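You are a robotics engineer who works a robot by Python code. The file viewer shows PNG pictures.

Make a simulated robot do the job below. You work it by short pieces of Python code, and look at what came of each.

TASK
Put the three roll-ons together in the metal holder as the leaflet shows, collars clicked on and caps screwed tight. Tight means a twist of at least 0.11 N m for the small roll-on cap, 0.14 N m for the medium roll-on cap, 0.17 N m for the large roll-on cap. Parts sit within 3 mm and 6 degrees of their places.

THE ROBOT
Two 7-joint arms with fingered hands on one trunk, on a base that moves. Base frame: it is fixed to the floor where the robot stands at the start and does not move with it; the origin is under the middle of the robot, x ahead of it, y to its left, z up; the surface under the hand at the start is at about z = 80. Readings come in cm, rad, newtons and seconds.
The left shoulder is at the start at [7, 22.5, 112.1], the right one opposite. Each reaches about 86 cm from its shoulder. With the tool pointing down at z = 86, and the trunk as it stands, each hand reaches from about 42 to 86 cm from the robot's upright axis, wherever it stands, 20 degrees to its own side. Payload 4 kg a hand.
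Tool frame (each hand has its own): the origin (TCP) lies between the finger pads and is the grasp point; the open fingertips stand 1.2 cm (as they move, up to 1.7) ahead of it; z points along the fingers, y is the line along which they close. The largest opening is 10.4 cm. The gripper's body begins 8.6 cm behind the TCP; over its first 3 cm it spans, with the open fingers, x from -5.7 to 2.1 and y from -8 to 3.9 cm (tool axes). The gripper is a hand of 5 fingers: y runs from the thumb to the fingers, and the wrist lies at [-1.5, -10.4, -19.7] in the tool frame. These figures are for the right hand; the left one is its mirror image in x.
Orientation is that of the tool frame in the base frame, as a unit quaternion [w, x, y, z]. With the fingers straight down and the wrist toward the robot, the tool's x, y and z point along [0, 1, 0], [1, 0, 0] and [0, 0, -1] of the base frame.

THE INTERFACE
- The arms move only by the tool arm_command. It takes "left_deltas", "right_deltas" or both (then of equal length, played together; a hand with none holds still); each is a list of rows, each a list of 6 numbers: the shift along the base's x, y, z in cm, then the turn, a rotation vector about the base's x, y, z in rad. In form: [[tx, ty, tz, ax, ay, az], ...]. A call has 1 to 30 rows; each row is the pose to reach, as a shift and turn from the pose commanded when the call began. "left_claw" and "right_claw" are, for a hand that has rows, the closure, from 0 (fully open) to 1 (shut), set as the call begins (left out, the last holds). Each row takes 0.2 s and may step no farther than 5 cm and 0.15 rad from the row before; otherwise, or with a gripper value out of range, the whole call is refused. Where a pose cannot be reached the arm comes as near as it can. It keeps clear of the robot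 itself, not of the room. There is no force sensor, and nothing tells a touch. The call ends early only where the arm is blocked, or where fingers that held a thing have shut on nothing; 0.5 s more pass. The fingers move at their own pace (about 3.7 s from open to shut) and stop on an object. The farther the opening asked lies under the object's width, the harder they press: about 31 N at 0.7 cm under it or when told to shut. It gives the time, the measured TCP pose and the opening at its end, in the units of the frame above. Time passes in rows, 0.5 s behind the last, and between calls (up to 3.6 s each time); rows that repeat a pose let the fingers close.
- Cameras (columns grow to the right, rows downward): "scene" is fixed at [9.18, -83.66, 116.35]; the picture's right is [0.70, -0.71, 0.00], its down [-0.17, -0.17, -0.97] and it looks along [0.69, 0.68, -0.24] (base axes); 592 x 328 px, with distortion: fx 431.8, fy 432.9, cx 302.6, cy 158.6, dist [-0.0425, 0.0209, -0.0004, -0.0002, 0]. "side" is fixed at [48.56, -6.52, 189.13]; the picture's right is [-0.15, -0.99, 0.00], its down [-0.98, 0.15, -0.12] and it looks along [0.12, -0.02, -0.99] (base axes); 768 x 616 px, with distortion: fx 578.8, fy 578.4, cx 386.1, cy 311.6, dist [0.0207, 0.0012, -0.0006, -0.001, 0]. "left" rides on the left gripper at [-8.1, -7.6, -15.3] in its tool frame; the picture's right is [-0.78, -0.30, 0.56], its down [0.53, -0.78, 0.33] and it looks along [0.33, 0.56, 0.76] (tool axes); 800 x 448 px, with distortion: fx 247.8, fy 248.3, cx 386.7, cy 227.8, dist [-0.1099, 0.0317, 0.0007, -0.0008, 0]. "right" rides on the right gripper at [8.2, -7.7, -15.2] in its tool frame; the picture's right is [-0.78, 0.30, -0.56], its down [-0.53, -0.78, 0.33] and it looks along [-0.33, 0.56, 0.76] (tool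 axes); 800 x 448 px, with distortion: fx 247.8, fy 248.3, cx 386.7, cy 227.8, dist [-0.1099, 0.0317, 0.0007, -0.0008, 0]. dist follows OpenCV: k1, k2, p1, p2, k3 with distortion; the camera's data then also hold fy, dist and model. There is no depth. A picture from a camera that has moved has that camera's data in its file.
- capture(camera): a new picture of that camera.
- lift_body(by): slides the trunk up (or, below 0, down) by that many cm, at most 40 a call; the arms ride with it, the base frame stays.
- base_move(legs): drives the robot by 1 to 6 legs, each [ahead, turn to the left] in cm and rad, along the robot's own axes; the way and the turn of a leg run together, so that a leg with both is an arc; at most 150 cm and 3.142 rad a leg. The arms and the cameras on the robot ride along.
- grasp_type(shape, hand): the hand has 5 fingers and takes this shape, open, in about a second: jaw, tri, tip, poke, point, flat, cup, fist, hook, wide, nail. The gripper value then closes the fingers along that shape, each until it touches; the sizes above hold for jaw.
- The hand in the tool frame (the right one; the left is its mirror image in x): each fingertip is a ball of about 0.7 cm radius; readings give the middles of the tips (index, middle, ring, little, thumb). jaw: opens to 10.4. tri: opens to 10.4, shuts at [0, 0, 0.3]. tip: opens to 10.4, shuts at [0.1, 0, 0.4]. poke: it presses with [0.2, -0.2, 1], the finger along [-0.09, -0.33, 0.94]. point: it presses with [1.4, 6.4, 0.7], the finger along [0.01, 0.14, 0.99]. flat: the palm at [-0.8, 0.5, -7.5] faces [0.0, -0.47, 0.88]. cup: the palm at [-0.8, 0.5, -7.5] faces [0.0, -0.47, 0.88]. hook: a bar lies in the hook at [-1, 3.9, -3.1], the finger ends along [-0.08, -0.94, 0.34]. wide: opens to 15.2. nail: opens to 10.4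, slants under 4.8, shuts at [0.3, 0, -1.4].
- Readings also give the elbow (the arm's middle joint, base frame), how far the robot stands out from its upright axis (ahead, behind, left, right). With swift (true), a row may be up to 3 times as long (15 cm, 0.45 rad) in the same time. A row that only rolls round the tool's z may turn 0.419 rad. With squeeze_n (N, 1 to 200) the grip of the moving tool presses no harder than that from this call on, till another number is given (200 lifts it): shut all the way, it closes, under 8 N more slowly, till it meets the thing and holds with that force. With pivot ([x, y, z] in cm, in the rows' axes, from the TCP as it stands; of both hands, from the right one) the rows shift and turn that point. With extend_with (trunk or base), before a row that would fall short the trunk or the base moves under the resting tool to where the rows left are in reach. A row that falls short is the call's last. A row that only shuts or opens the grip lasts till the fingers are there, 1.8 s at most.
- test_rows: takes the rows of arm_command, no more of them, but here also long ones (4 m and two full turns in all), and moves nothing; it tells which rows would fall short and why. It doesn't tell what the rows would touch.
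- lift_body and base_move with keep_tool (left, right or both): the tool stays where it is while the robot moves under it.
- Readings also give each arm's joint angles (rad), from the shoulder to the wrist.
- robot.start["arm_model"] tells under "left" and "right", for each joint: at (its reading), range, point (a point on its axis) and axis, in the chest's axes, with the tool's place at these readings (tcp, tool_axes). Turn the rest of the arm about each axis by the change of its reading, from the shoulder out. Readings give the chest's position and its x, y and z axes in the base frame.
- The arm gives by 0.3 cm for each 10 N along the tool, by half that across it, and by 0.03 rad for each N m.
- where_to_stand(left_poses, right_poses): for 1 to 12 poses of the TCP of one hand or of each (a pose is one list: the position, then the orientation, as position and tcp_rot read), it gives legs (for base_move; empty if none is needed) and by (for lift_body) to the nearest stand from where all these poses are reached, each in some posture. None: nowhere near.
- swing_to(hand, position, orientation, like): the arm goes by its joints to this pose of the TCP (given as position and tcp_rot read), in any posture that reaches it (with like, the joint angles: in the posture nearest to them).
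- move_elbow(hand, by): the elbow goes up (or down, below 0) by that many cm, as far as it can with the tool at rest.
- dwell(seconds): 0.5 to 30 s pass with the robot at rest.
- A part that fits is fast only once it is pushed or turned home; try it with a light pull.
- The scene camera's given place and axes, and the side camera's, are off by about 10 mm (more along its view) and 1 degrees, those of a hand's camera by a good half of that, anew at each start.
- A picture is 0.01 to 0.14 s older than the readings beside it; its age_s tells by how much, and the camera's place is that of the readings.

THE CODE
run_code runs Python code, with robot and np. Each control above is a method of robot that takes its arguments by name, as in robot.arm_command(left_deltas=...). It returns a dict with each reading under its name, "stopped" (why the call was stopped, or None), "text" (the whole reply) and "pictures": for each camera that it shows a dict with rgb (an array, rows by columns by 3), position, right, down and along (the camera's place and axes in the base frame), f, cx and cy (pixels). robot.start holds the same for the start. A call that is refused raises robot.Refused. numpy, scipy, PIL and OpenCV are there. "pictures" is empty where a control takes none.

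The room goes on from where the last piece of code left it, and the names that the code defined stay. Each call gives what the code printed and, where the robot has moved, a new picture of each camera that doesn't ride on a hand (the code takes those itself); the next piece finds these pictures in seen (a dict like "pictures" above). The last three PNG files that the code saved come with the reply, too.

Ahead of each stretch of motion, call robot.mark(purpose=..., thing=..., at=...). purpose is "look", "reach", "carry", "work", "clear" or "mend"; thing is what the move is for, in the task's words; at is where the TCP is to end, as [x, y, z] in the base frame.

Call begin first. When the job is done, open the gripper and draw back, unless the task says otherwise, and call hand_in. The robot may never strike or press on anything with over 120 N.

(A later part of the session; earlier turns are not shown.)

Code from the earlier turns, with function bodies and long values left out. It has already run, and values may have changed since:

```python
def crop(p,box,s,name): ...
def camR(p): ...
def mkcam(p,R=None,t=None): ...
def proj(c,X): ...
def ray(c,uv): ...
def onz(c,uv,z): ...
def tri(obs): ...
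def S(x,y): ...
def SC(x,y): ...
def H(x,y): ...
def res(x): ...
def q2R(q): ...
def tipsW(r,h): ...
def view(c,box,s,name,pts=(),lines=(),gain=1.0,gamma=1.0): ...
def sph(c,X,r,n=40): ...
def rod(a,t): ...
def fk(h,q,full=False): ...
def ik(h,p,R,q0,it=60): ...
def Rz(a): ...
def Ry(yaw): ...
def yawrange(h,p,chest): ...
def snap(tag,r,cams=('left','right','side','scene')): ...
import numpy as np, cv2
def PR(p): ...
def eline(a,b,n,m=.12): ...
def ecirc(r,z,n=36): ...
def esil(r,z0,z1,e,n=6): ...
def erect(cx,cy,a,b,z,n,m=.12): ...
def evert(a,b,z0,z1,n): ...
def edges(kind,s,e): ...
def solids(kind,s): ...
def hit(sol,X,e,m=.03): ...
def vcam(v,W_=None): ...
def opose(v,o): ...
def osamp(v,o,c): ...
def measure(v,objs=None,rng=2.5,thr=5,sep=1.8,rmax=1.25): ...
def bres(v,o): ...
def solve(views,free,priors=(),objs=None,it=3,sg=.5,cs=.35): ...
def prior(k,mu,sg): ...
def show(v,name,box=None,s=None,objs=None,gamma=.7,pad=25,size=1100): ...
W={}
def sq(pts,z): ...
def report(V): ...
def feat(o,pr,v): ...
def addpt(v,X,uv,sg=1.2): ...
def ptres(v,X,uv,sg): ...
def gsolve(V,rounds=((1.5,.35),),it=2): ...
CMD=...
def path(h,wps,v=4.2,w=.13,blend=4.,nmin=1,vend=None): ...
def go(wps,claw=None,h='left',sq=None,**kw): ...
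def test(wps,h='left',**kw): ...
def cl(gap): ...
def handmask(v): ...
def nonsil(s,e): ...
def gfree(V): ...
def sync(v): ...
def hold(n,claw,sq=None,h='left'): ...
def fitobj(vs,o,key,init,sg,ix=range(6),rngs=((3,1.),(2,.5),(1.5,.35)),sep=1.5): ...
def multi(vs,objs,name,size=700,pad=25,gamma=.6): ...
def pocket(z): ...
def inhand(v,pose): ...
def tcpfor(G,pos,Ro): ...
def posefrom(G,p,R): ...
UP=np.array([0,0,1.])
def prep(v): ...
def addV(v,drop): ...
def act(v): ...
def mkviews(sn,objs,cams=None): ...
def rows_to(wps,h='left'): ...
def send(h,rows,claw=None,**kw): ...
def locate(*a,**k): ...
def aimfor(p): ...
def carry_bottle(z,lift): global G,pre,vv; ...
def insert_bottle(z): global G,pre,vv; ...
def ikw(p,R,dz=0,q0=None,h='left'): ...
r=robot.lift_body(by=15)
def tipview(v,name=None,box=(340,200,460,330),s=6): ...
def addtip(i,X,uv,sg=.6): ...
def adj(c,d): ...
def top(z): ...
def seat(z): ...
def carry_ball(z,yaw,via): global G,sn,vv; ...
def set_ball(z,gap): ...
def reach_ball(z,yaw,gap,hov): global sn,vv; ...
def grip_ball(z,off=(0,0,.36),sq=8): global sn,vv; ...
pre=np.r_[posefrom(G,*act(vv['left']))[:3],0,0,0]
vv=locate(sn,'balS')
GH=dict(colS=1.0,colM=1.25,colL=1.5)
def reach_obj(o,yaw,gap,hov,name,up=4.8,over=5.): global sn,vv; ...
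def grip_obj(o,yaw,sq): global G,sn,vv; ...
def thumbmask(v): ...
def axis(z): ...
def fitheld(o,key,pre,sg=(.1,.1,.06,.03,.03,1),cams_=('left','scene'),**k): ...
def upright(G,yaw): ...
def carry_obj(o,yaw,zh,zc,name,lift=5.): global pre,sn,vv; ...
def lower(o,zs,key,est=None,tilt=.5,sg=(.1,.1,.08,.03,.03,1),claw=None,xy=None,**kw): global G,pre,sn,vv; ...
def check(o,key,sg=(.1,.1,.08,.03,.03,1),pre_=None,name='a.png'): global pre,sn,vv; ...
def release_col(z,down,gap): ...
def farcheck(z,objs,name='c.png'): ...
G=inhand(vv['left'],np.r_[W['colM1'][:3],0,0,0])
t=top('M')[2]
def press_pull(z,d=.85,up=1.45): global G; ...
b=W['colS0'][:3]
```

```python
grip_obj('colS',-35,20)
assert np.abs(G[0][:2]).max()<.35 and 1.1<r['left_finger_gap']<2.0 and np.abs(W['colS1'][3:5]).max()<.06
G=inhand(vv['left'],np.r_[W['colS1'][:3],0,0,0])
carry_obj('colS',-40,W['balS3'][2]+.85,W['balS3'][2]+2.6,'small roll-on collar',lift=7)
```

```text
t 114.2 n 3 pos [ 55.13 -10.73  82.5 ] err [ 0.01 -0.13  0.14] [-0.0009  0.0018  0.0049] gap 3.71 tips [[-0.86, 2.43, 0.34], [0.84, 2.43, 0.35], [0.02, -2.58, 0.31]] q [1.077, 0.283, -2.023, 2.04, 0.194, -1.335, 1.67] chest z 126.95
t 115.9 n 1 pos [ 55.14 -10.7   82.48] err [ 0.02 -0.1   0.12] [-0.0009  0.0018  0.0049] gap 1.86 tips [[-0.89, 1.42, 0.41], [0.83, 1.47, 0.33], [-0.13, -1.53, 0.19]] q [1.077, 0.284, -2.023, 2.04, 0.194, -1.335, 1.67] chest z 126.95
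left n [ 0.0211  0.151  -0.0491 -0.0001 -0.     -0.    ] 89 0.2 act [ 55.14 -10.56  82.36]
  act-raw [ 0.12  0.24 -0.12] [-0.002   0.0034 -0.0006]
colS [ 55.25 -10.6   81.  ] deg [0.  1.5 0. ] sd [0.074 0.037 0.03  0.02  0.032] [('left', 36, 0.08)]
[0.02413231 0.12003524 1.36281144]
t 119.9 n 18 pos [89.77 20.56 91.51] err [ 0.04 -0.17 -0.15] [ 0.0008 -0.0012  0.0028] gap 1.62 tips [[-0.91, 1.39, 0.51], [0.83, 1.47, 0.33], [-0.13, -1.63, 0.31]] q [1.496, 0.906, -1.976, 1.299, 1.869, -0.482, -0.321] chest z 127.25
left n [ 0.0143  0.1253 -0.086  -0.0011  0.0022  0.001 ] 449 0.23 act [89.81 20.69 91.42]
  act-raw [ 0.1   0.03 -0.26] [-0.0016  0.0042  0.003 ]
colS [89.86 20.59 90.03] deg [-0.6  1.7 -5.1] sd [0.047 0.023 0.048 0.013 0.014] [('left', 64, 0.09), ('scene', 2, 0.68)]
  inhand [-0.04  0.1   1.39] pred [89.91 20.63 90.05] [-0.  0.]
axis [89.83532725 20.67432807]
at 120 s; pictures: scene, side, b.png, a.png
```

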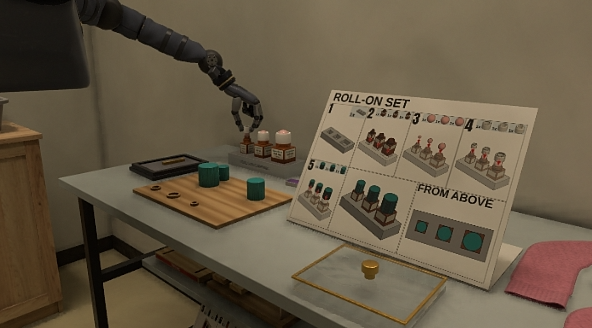

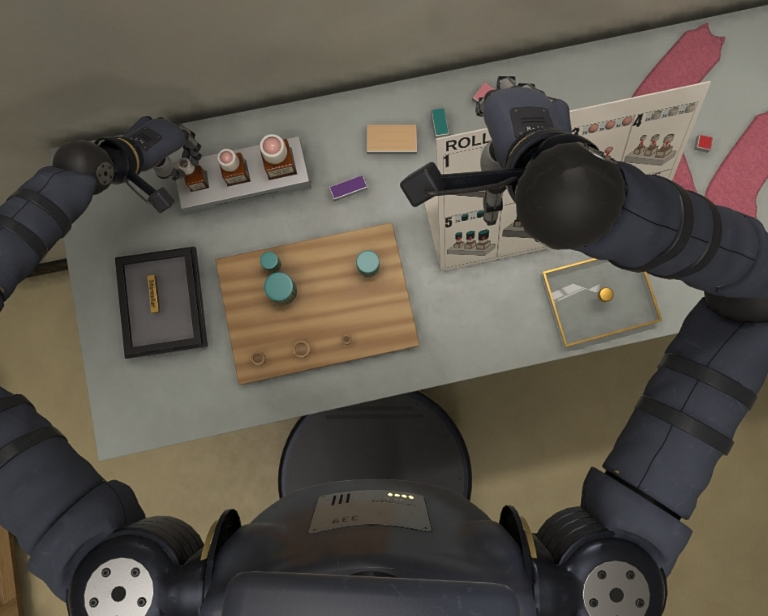

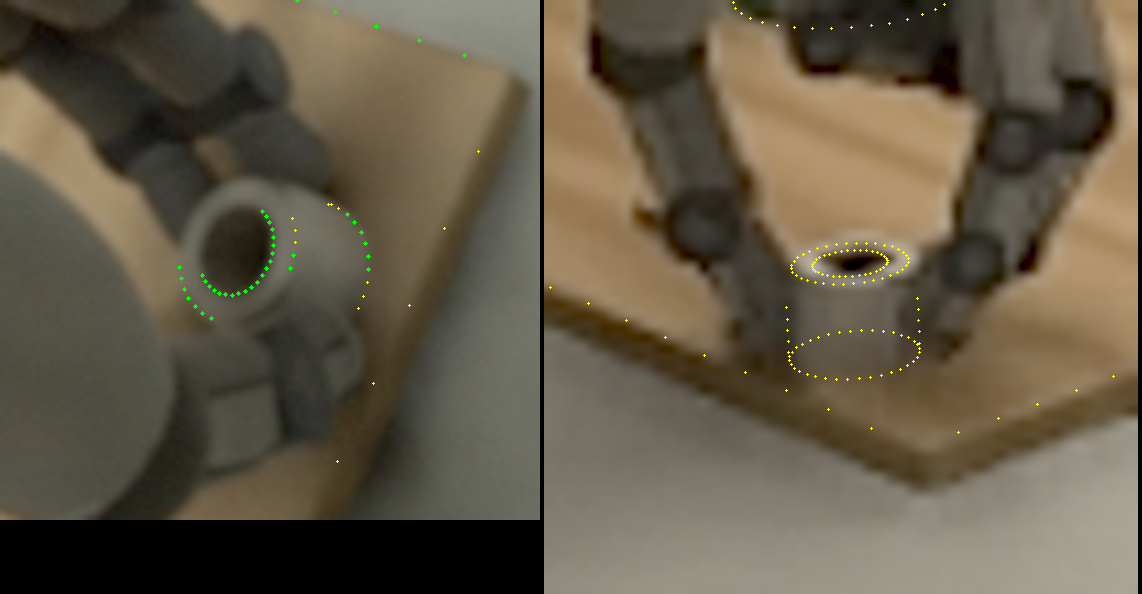

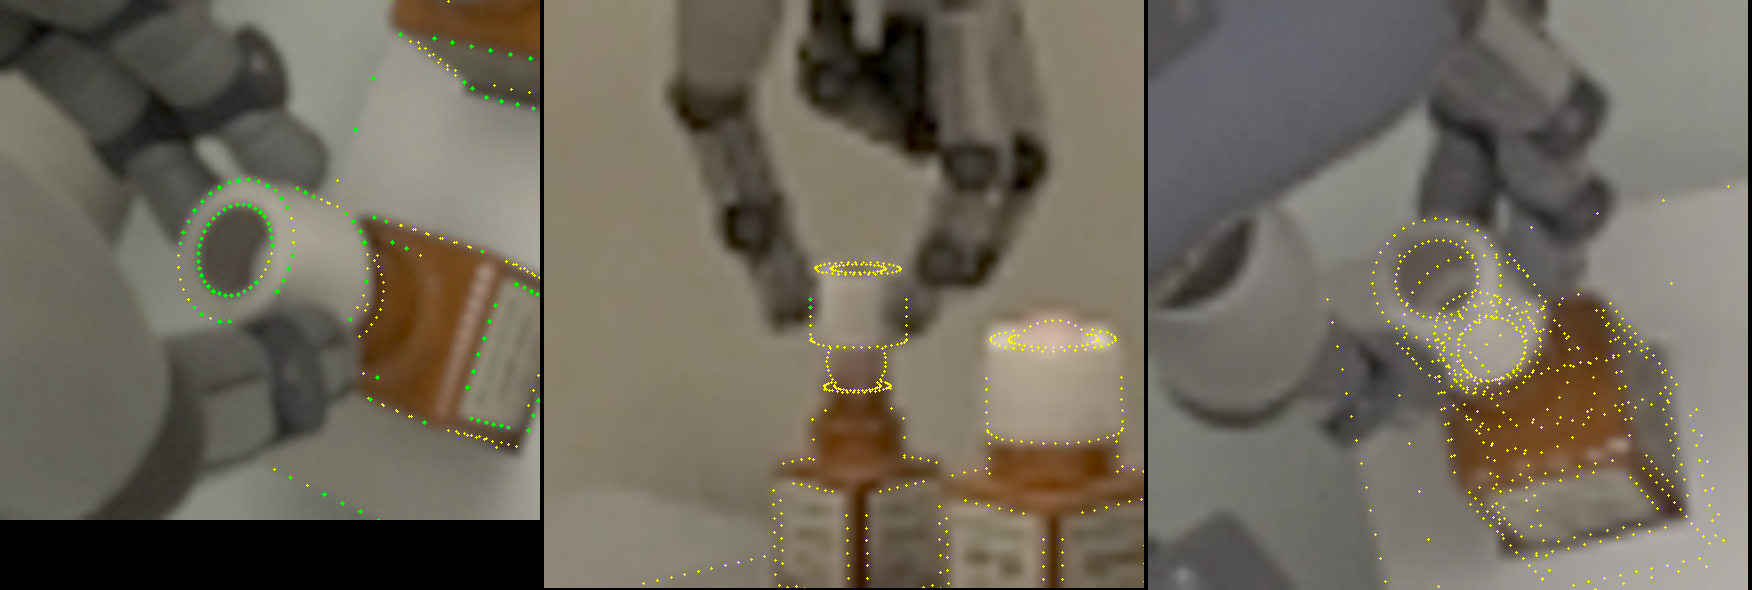

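```python
t=top('S')[2];print(t)
e=W['colS2'].copy();e[:3]=(e[:3]+pre[:3])/2
lower('colS',[89.85,89.6,89.3,t+.15],'colS3',est=e,xy=axis('S')+[.04,-.04],tilt=.3)
```

```text
88.81140238700576
t 121.0 n 4 pos [89.71 20.71 90.62] err [-0.08 -0.    0.29] [ 0.0028  0.0011 -0.0013] gap 1.62 tips [[-0.91, 1.39, 0.51], [0.83, 1.47, 0.33], [-0.13, -1.63, 0.31]] q [1.475, 0.901, -1.977, 1.292, 1.857, -0.459, -0.319] chest z 127.25
left n [ 0.0048  0.0581 -0.0742 -0.0007  0.0018  0.0007] 403 0.23 act [89.74 20.76 90.45]
  act-raw [ 0.05  0.09 -0.15] [0.0013 0.0074 0.0022]
colS [89.77 20.68 89.08] deg [-0.1  1.6 -5.1] sd [0.047 0.023 0.054 0.013 0.012] [('left', 65, 0.08), ('scene', 2, 0.44)]
  inhand [-0.06  0.08  1.38] pred [89.83 20.69 89.08] [0.2 0.2]
botS [89.81 20.66 81.43] deg [ 0.  -0.   4.1] sd [0.038 0.028 0.05  0.005 0.005 0.013] [('left', 27, 0.17), ('scene', 17, 0.1)]
axis [89.84 20.67] base over bottle 7.65 neck 7.45
at 121 s; pictures: scene, side, a.png
```

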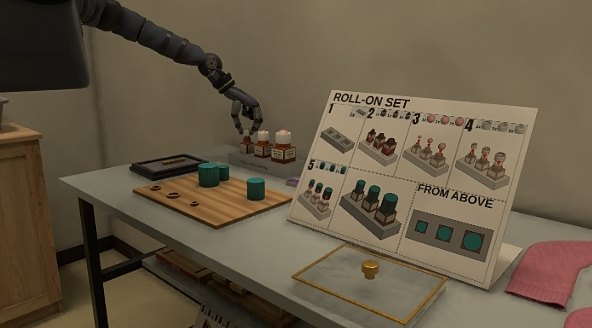

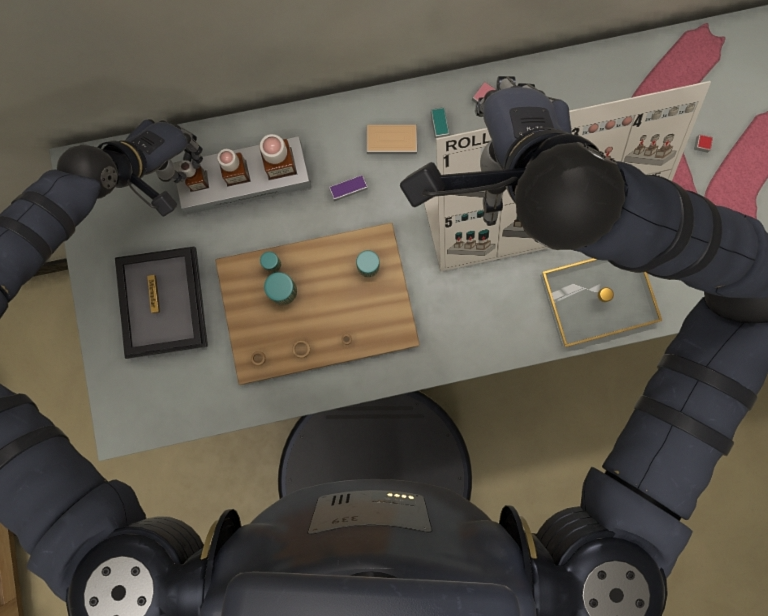

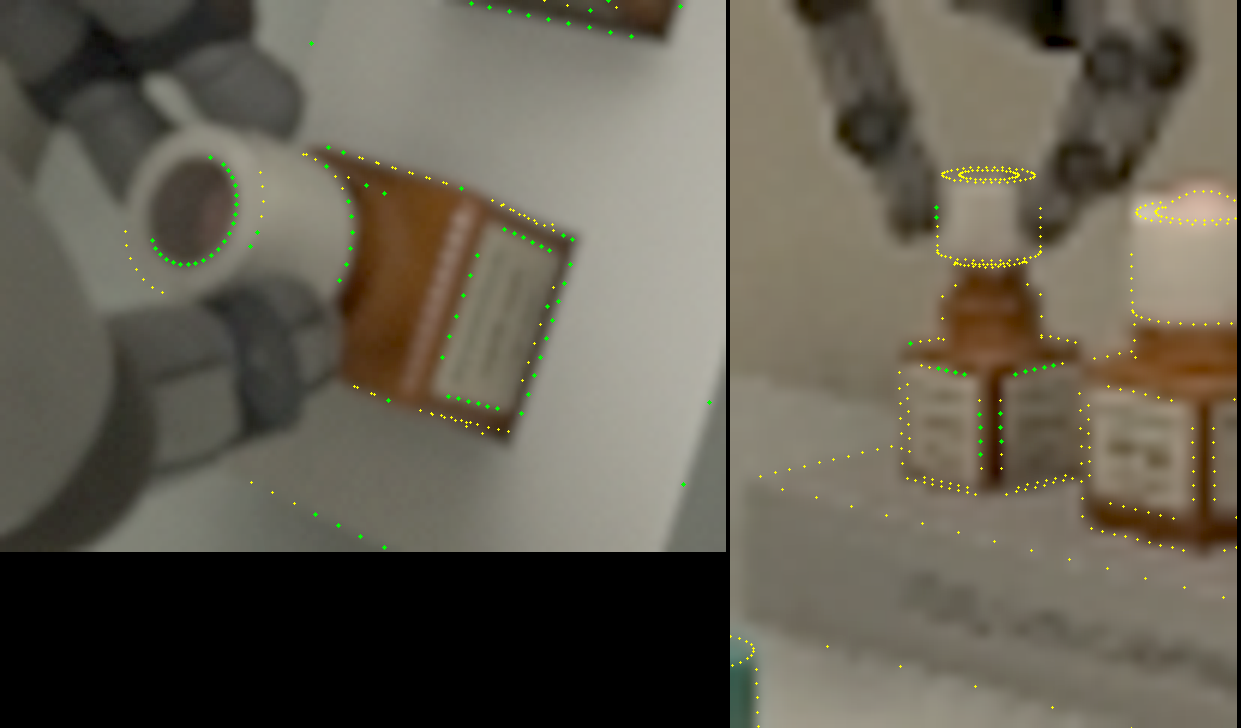

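```python
robot.mark(purpose='work',thing='small roll-on collar',at=[89.8,20.7,round(t-.8+1.35,1)])
send('left',[[0,0,-z,0,0,0] for z in(.15,.35,.6,.85,1.05,1.25,1.45,1.65,1.85)])
check('colS','colS3',sg=(.1,.1,.3,.03,.03,1));G=inhand(vv['left'],W['colS3'])
if W['colS3'][2]-W['botS4'][2]<6.85:
    send('left',[[0,0,x*1.4,0,0,0] for x in(.3,.6,.82,1)])
    check('colS','colS3',sg=(.1,.1,.2,.03,.03,1),name='b.png')
```

```text
t 123.3 n 9 pos [89.92 20.73 89.38] err [0.13 0.02 0.9 ] [-0.0011 -0.0095 -0.0013] gap 1.71 tips [[-0.99, 1.3, 0.33], [0.8, 1.4, 0.29], [-0.13, -1.63, 0.31]] q [1.461, 0.885, -1.997, 1.267, 1.902, -0.424, -0.365] chest z 127.14
left n [-0.0791  0.0332 -0.029  -0.001   0.0022  0.0005] 397 0.24 act [89.79 20.71 89.33]
  act-raw [0.11 0.03 0.58] [-0.003  -0.0039  0.0011]
colS [89.79 20.65 88.16] deg [-0.9 -0.3 -5.2] sd [0.05  0.021 0.058 0.013 0.012] [('left', 76, 0.2), ('scene', 5, 0.09)]
  inhand [-0.07  0.03  1.17] pred [89.9  20.63 87.96] [-0.1 -0.5]
botS [89.79 20.67 81.43] deg [-0.  -0.   4.2] sd [0.038 0.03  0.049 0.005 0.005 0.015] [('left', 26, 0.2), ('scene', 18, 0.11)]
axis [89.84 20.67] base over bottle 6.73 neck 7.45
t 124.4 n 4 pos [89.64 20.77 89.92] err [-0.15  0.06  0.04] [ 0.0018 -0.0015 -0.0058] gap 1.69 tips [[-0.98, 1.33, 0.36], [0.8, 1.4, 0.29], [-0.13, -1.63, 0.31]] q [1.484, 0.895, -2.004, 1.29, 1.88, -0.44, -0.337] chest z 127.09
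left n [ 0.0168  0.0767 -0.0554 -0.0003  0.0019  0.0007] 407 0.26 act [89.69 20.76 89.9 ]
  act-raw [ 0.    0.08 -0.25] [ 0.0008  0.0041 -0.0022]
colS [89.58 20.71 88.76] deg [ 0.1 -0.5 -5.4] sd [0.055 0.023 0.07  0.014 0.013] [('left', 71, 0.22), ('scene', 3, 0.87)]
  inhand [-0.12 -0.05  1.14] pred [89.68 20.7  88.73] [-0.7  0.2]
botS [89.71 20.73 81.88] deg [ 0.  -0.1  3.7] sd [0.03  0.039 0.04  0.005 0.004 0.022] [('left', 29, 0.13), ('scene', 28, 0.13)]
axis [89.84 20.67] base over bottle 6.88 neck 7.45
at 124 s; pictures: scene, side, a.png, b.png
```

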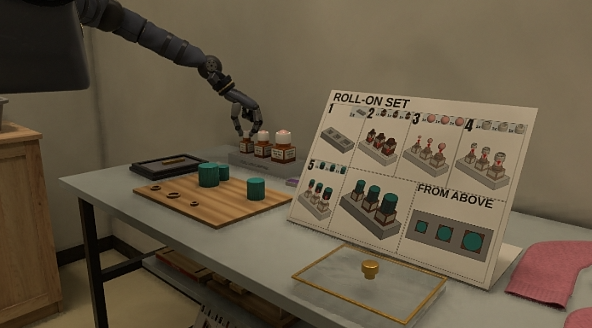

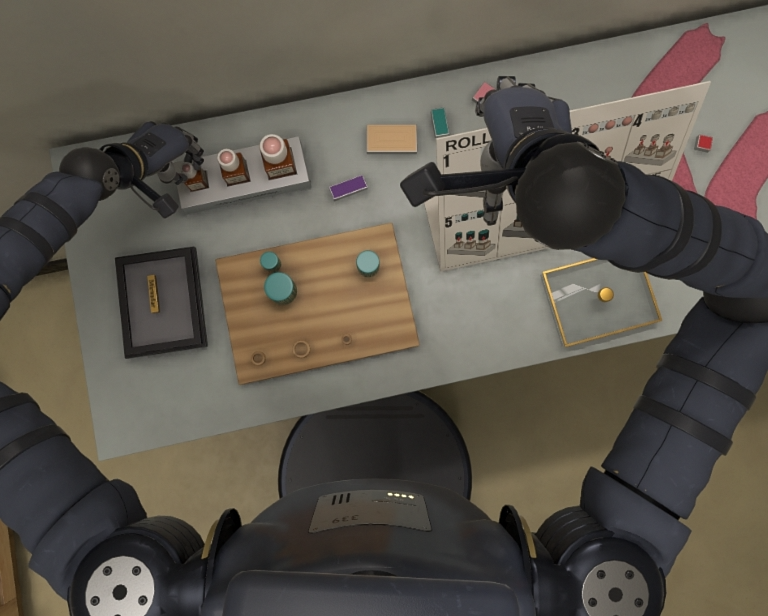

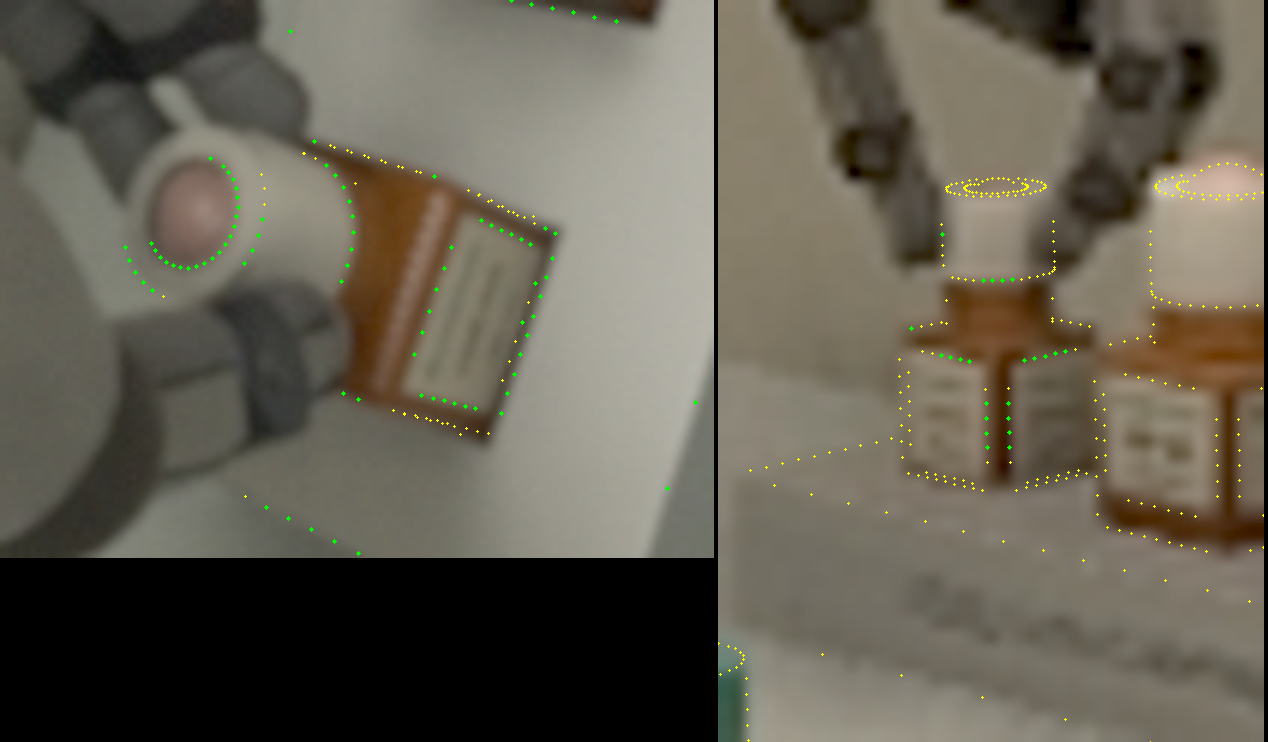

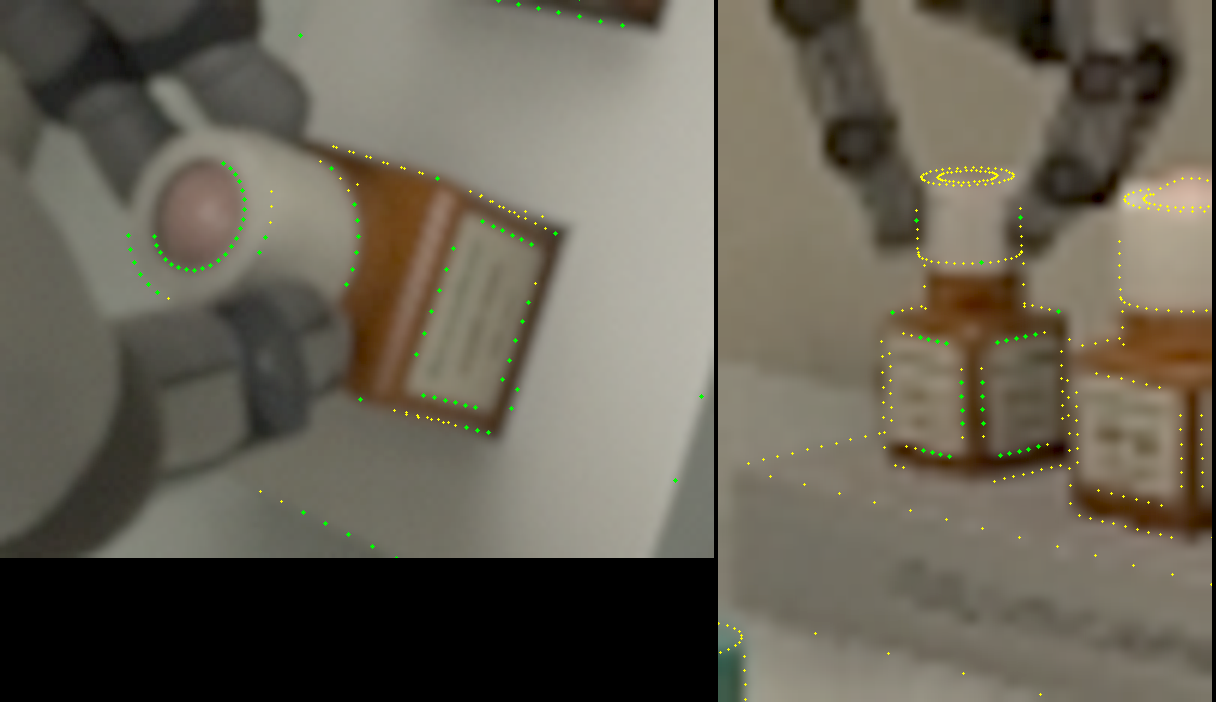

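```python
release_col('S',.55,3.4)
GH.update(capS=2.6,capM=3.2,capL=4.0)
reach_obj('capS',-50,4.3,.8,'small roll-on cap',up=4.5,over=5.5)
farcheck('S',['bot','col'])
for z in 'SML':
    print(z);test([(CMD['left'][0]+10*UP,None),(np.r_[axis(z),94],Ry(70)),(np.r_[axis(z),91.5],Ry(70))],w=.4,v=8)
    q=None
    for yaw in range(80,-101,-20):
        q,e=ikw(np.r_[axis(z),91],Ry(yaw),15,q);print('  ',yaw,q.round(2),round(e,3))
c=vcam(vv['side']);print(onz(c,[(50,147.5),(250,112),(450,73)],80.1))
```

```text
t 125.1 n 2 pos [89.61 20.79 89.6 ] err [-0.18  0.08  0.27] [ 0.0027 -0.0033 -0.0058] gap 1.58 tips [[-0.84, 1.45, 0.45], [0.94, 1.5, 0.32], [-0.13, -1.63, 0.31]] q [1.471, 0.894, -1.998, 1.285, 1.881, -0.433, -0.346] chest z 127.1
t 126.6 n 1 pos [89.7  20.82 89.48] err [-0.09  0.11  0.15] [ 0.0018 -0.0015 -0.0058] gap 3.51 tips [[-0.87, 2.4, 0.36], [0.94, 2.45, 0.38], [-0.02, -2.45, 0.33]] q [1.471, 0.894, -2.0, 1.285, 1.881, -0.433, -0.344] chest z 127.1
t 129.0 n 10 pos [72.66  9.48 84.71] err [-0.18 -0.21 -0.06] [-0.0026  0.0012 -0.0002] gap 4.17 tips [[-0.87, 2.8, 0.49], [0.82, 2.87, 0.33], [0.07, -2.94, 0.32]] q [1.33, 0.953, -2.004, 1.873, 0.745, -0.449, 0.689] chest z 126.77
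left n [ 0.0607 -0.0015  0.0728 -0.0011  0.0005  0.0004] 236 0.24 act [72.73  9.5  84.72]
  act-raw [-0.07 -0.12 -0.1 ] [-0.0029  0.0034 -0.0008]
capS [72.8  9.7 81. ] deg [0. 0. 0.] sd [0.017 0.011 0.016] [('left', 36, 0.07), ('scene', 28, 0.09)]
[ 0.19085597 -0.1112338   3.72620082]
botS [89.78 20.76 81.4 ] deg [0.  0.  4.1] sd [0.039 0.037 0.05  0.022] [('side', 24, 0.07), ('scene', 17, 0.15)]
colS [89.82 20.8  88.04] deg [0. 0. 0.] sd [0.04  0.031 0.087] [('side', 47, 0.06), ('scene', 5, 0.15)]
S
every row is in reach
left fingertips at the last pose, as now bent (base frame): [[91.6, 23.0, 91.1], [90.0, 23.6, 91.1], [87.2, 20.9, 97.1], [86.1, 21.2, 97.7], [88.8, 18.0, 91.2]]
   80 [ 1.18  0.49 -1.36  1.06  0.7  -1.76  2.1 ] 0.0
   60 [ 1.17  0.61 -1.41  1.27  0.66 -1.6   1.9 ] 0.0
   40 [ 1.17  0.73 -1.45  1.41  0.64 -1.4   1.66] 0.0
   20 [ 1.17  0.83 -1.48  1.49  0.67 -1.15  1.38] 0.0
   0 [ 1.19  0.91 -1.51  1.49  0.79 -0.89  1.02] 0.0
   -20 [ 1.23  0.94 -1.56  1.42  1.11 -0.67  0.48] 0.0
   -40 [ 1.23  0.93 -1.55  1.29  1.62 -0.64 -0.28] 0.0
   -60 [ 1.18  0.85 -1.43  1.08  1.93 -0.86 -0.92] 0.0
   -80 [ 1.19  0.72 -1.36  0.81  2.05 -1.15 -1.38] 0.0
   -100 [ 1.26  0.48 -1.36  0.34  2.06 -1.48 -1.85] 0.0
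M
every row is in reach
left fingertips at the last pose, as now bent (base frame): [[92.1, 15.8, 91.1], [90.6, 16.4, 91.1], [87.8, 13.7, 97.1], [86.7, 14.0, 97.7], [89.3, 10.8, 91.2]]
   80 [ 1.19  0.29 -1.33  0.91  0.66 -1.79  2.12] 0.0
   60 [ 1.17  0.43 -1.39  1.15  0.63 -1.66  1.93] 0.0
   40 [ 1.17  0.55 -1.43  1.33  0.61 -1.48  1.7 ] 0.0
   20 [ 1.17  0.66 -1.46  1.43  0.63 -1.25  1.44] 0.0
   0 [ 1.19  0.75 -1.49  1.46  0.73 -1.    1.11] 0.0
   -20 [ 1.22  0.8  -1.53  1.41  0.98 -0.76  0.64] 0.0
   -40 [ 1.24  0.8  -1.56  1.3   1.44 -0.65 -0.05] 0.0
   -60 [ 1.2   0.74 -1.45  1.11  1.81 -0.81 -0.74] 0.0
   -80 [ 1.2   0.62 -1.36  0.85  1.98 -1.08 -1.25] 0.0
   -100 [ 1.26  0.4  -1.35  0.42  2.02 -1.4  -1.72] 0.0
L
every row is in reach
left fingertips at the last pose, as now bent (base frame): [[92.7, 7.6, 91.1], [91.1, 8.2, 91.1], [88.3, 5.5, 97.1], [87.2, 5.8, 97.7], [89.9, 2.6, 91.2]]
   80 [ 1.22  0.01 -1.31  0.58  0.61 -1.75  2.09] 0.0
   60 [ 1.19  0.19 -1.37  0.93  0.59 -1.68  1.93] 0.0
   40 [ 1.18  0.33 -1.41  1.16  0.58 -1.53  1.72] 0.0
   20 [ 1.18  0.45 -1.45  1.3   0.59 -1.32  1.48] 0.0
   0 [ 1.19  0.54 -1.47  1.36  0.67 -1.09  1.17] 0.0
   -20 [ 1.21  0.61 -1.5   1.34  0.88 -0.85  0.75] 0.0
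   -40 [ 1.24  0.62 -1.53  1.25  1.28 -0.7   0.14] 0.0
   -60 [ 1.22  0.58 -1.45  1.07  1.68 -0.79 -0.57] 0.0
   -80 [ 1.21  0.46 -1.35  0.8   1.88 -1.04 -1.13] 0.0
   -100 [ 1.28  0.19 -1.31  0.25  1.96 -1.37 -1.69] 0.0
[[101.84595087  48.43999491  80.1       ]
 [103.49685786  10.01138786  80.1       ]
 [105.66706854 -29.90663427  80.1       ]]
at 129 s; pictures: scene, side, a.png, c.png
```

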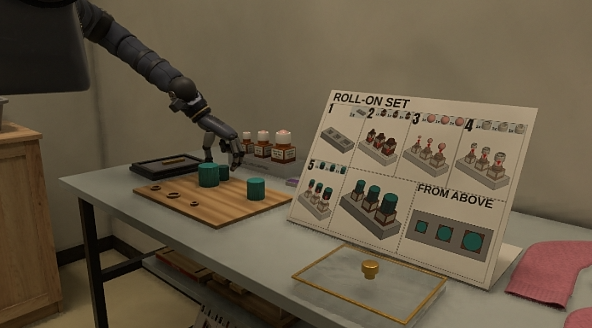

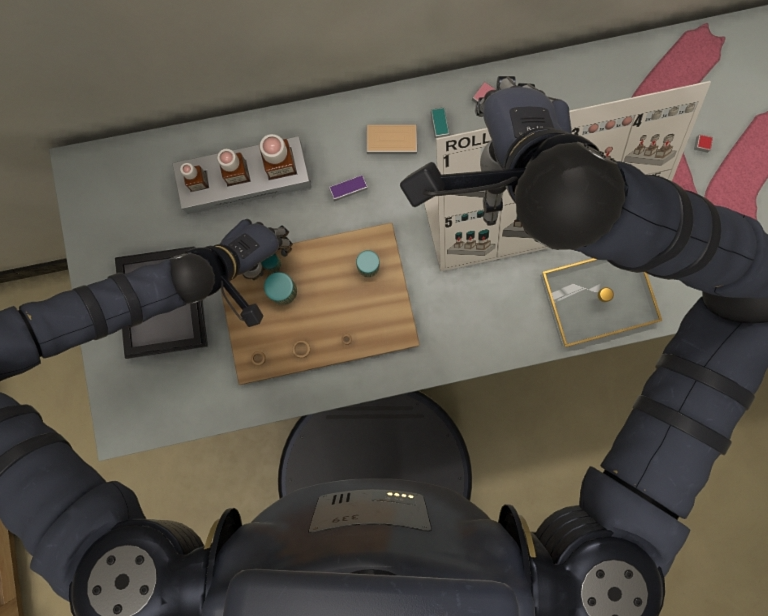

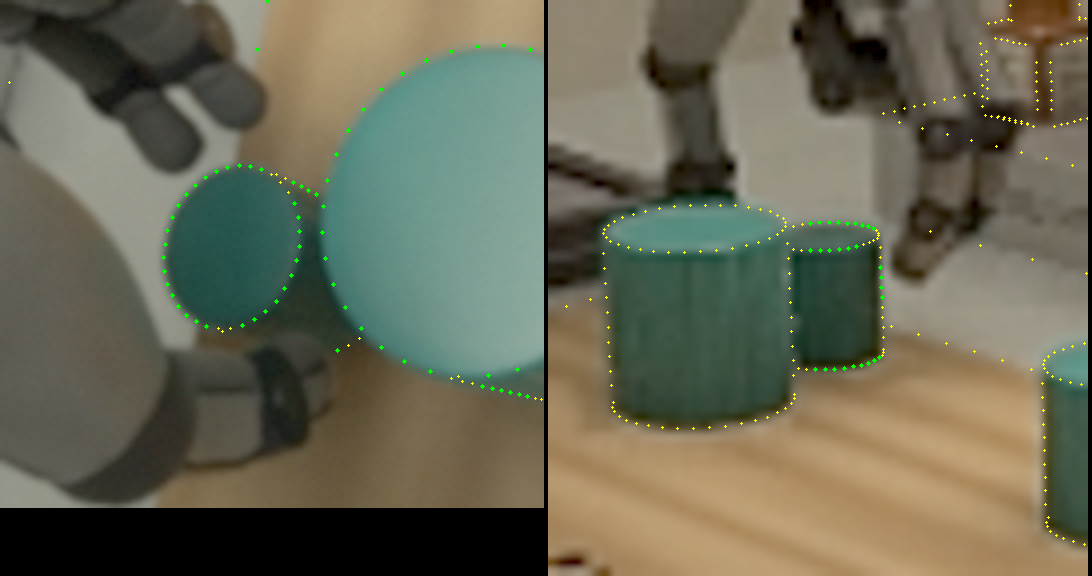

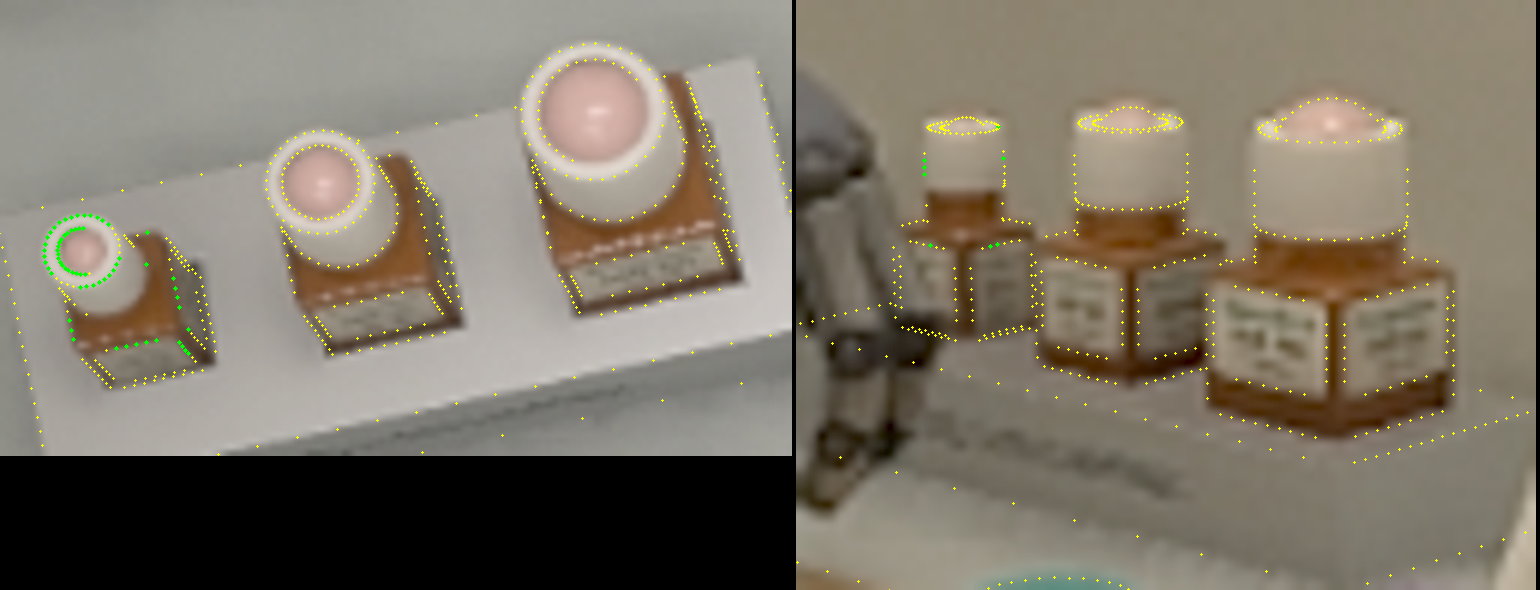

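```python
def axis(z): return (W['col'+z+'3'][:2]+W['bot'+z+'3'][:2])/2
for z in 'SML': W['bal'+z+'3'][:2]=axis(z)
addV(vv['side'],['boa','capS','capL','balS','balM','balL']);addV(vv['scene'],['boa','hol','capS','balS','balM','balL'])
grip_obj('capS',-50,10)
assert np.abs(G[0][:2]).max()<.35 and 2<r['left_finger_gap']<2.9
G=inhand(vv['left'],np.r_[W['capS1'][:3]+3.0*(PR(W['capS1'])[:,2]-UP),0,0,0])
carry_obj('capS',65,W['colS3'][2]+1.84+.55,W['colS3'][2]+1.84+2.6,'small roll-on cap',lift=6)
```

```text
t 129.8 n 3 pos [72.89  9.8  84.14] err [0.09 0.1  0.18] [ 0.0032 -0.0031 -0.0002] gap 4.17 tips [[-0.87, 2.8, 0.49], [0.82, 2.87, 0.33], [0.07, -2.94, 0.32]] q [1.309, 0.951, -1.998, 1.855, 0.723, -0.442, 0.693] chest z 126.77
t 131.5 n 1 pos [72.88  9.79 84.16] err [0.08 0.09 0.2 ] [ 0.0032 -0.0031  0.0023] gap 2.36 tips [[-0.87, 1.86, 0.59], [0.92, 1.79, 0.26], [0.15, -2.25, 0.27]] q [1.309, 0.951, -1.998, 1.855, 0.723, -0.442, 0.691] chest z 126.77
left n [ 0.002   0.0426 -0.0765 -0.0003  0.0005 -0.0003] 246 0.25 act [72.9   9.84 84.02]
  act-raw [ 0.02  0.02 -0.04] [-0.0003 -0.0006  0.0012]
capS [72.75  9.78 80.99] deg [-0.1 -0.5  0. ] sd [0.059 0.056 0.029 0.018 0.013] [('left', 22, 0.05)]
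[-0.1694328  -0.0504125   3.02055143]
t 136.6 n 22 pos [89.57 20.98 93.4 ] err [-0.1   0.06 -0.05] [ 0.0016  0.0054 -0.0075] gap 2.27 tips [[-0.94, 1.78, 0.34], [0.78, 1.79, 0.25], [-0.02, -2.21, 0.35]] q [1.328, 0.623, -1.597, 1.283, 0.84, -1.625, 1.998] chest z 126.97
left n [ 0.1051  0.0293  0.0154 -0.0002  0.0017  0.0001] 301 0.35 act [89.64 20.97 93.43]
  act-raw [ 0.01  0.12 -0.08] [-0.0014  0.005  -0.0068]
capS [89.71 20.88 90.39] deg [  0.7   1.9 114.5] sd [0.029 0.027 0.037 0.013 0.011] [('left', 38, 0.11), ('scene', 29, 0.18)]
  inhand [-0.14 -0.05  3.04] pred [89.74 20.83 90.41] [0.1 0.4]
axis [89.79974854 20.77988454]
at 137 s; pictures: scene, side, b.png, a.png
```

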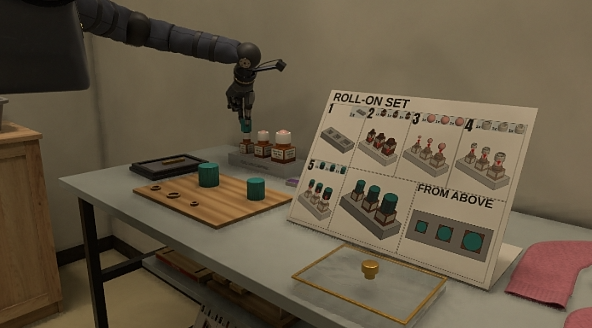

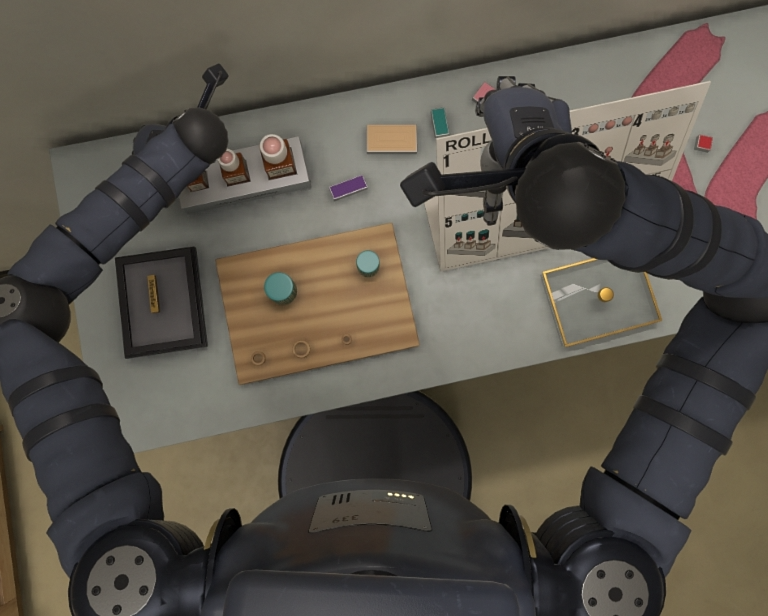

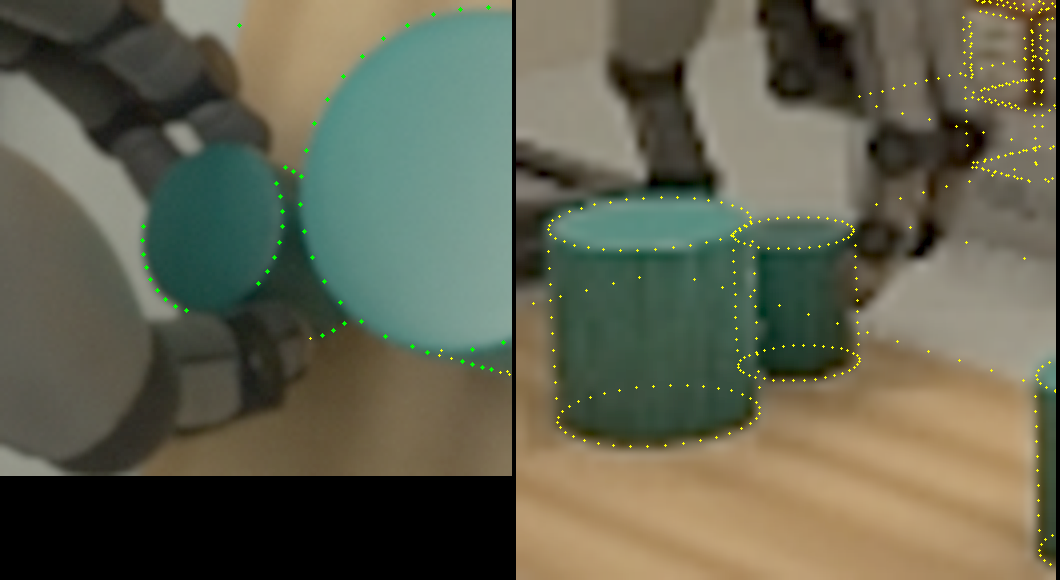

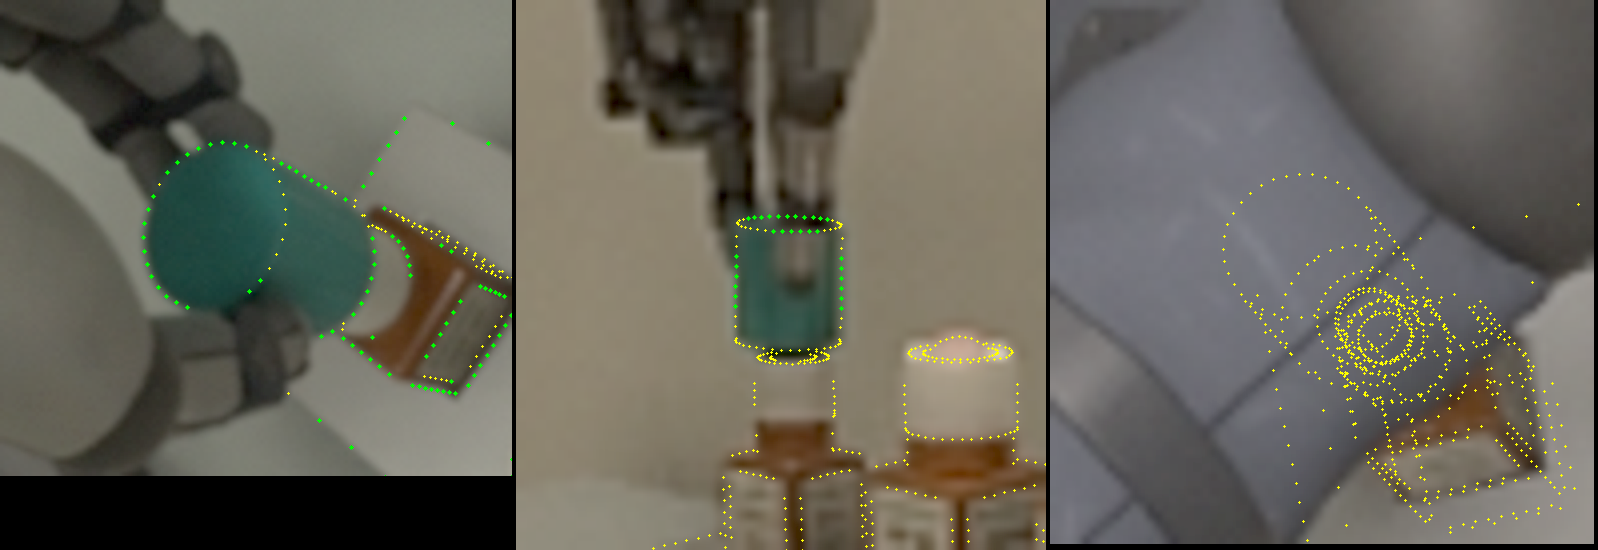

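```python
addV(vv['left'],['capS','balS','balM','balL'])
lower('capS',[90.2,89.95,89.6,89.1,88.5,88.0,87.65,87.45],'capS3',xy=axis('S')+[-.02,.01])
```

```text
t 138.6 n 8 pos [89.54 20.8  90.52] err [-0.11 -0.1   0.03] [ 0.0009 -0.0005 -0.    ] gap 2.26 tips [[-0.88, 1.9, 0.41], [0.85, 1.79, 0.43], [-0.12, -2.19, 0.3]] q [1.29, 0.607, -1.628, 1.253, 0.815, -1.56, 2.042] chest z 126.97
left n [ 0.0897  0.0224 -0.0361  0.0002  0.0012  0.0001] 254 0.37 act [89.63 20.83 90.51]
  act-raw [-0.01  0.04 -0.06] [ 0.0001  0.0064 -0.0058]
capS [89.81 20.71 87.43] deg [ -0.3  -0.1 114.5] sd [0.034 0.037 0.04  0.013 0.013] [('left', 41, 0.15), ('scene', 29, 0.15)]
  inhand [-0.2  -0.03  3.08] pred [89.75 20.72 87.47] [0.1 0.1]
botS [89.81 20.7  81.45] deg [0.  0.  3.7] sd [0.035 0.035 0.052 0.005 0.005 0.02 ] [('left', 31, 0.13), ('scene', 17, 0.11)]
axis [89.8  20.78] base over bottle 5.98 neck 7.45
at 139 s; pictures: scene, side, a.png
```

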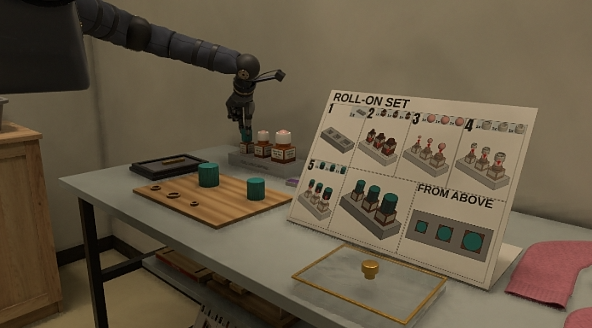

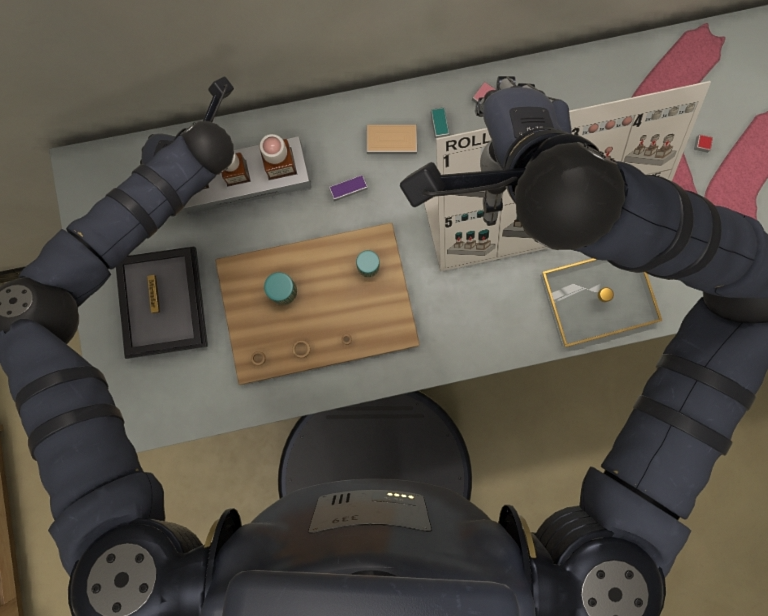

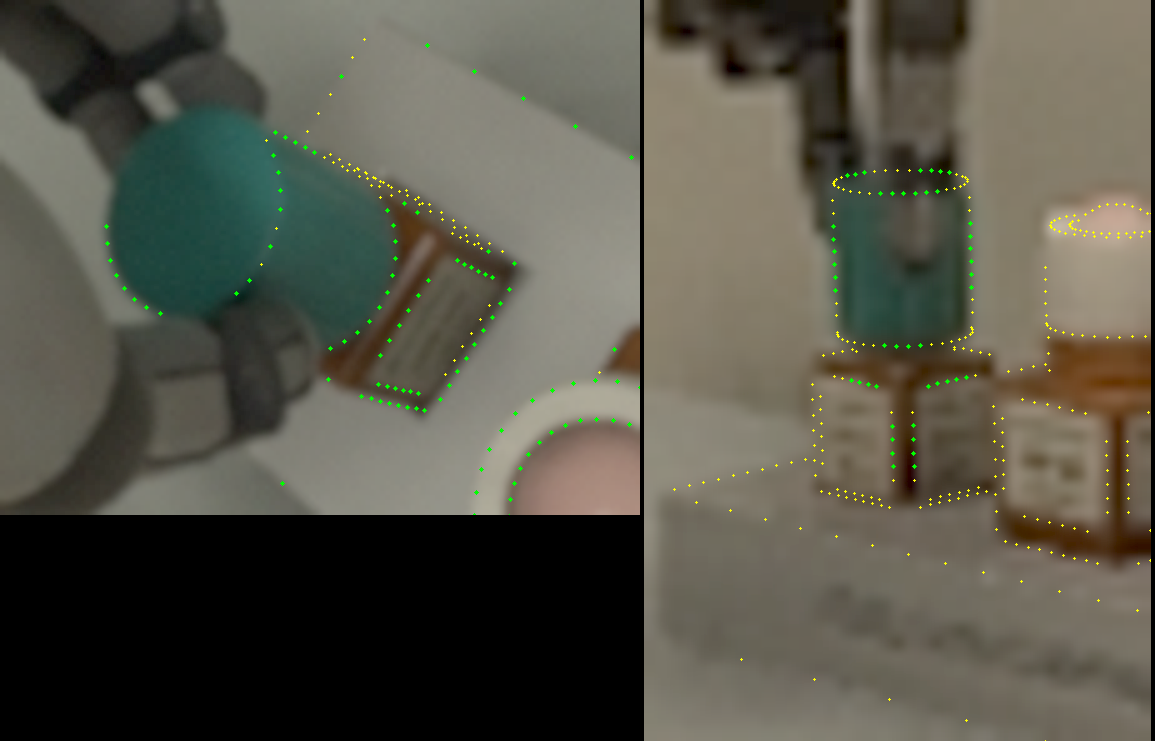

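```python
robot.mark(purpose='work',thing='small roll-on cap',at=[89.8,20.7,89.9])
G=inhand(vv['left'],W['capS3'])
send('left',[[0,0,-z,0,0,0] for z in(.15,.3,.42)])
check('capS','capS3',sg=(.1,.1,.2,.02,.02,1))
```

```text
t 139.4 n 3 pos [89.65 20.83 90.31] err [ 0.   -0.07  0.24] [ 0.0015 -0.0068  0.0019] gap 2.39 tips [[-0.89, 1.77, 0.4], [0.85, 1.79, 0.43], [-0.01, -2.18, 0.35]] q [1.285, 0.604, -1.627, 1.246, 0.81, -1.557, 2.047] chest z 126.94
left n [ 0.0682 -0.0171  0.0199  0.0003  0.0016  0.0005] 247 0.41 act [89.66 20.8  90.35]
  act-raw [0.02 0.02 0.2 ] [ 0.0006 -0.0001 -0.0044]
capS [89.82 20.7  87.37] deg [ -0.2  -0.6 114.6] sd [0.032 0.038 0.046 0.012 0.012] [('left', 42, 0.17), ('scene', 34, 0.57)]
  inhand [-0.16 -0.04  2.98] pred [89.86 20.69 87.28] [-0.3 -0.4]
botS [89.81 20.68 81.43] deg [0. 0. 4.] sd [0.038 0.035 0.052 0.005 0.005 0.02 ] [('left', 29, 0.13), ('scene', 17, 0.1)]
axis [89.8  20.78] base over bottle 5.94 neck 7.45
at 139 s; pictures: scene, side, a.png
```

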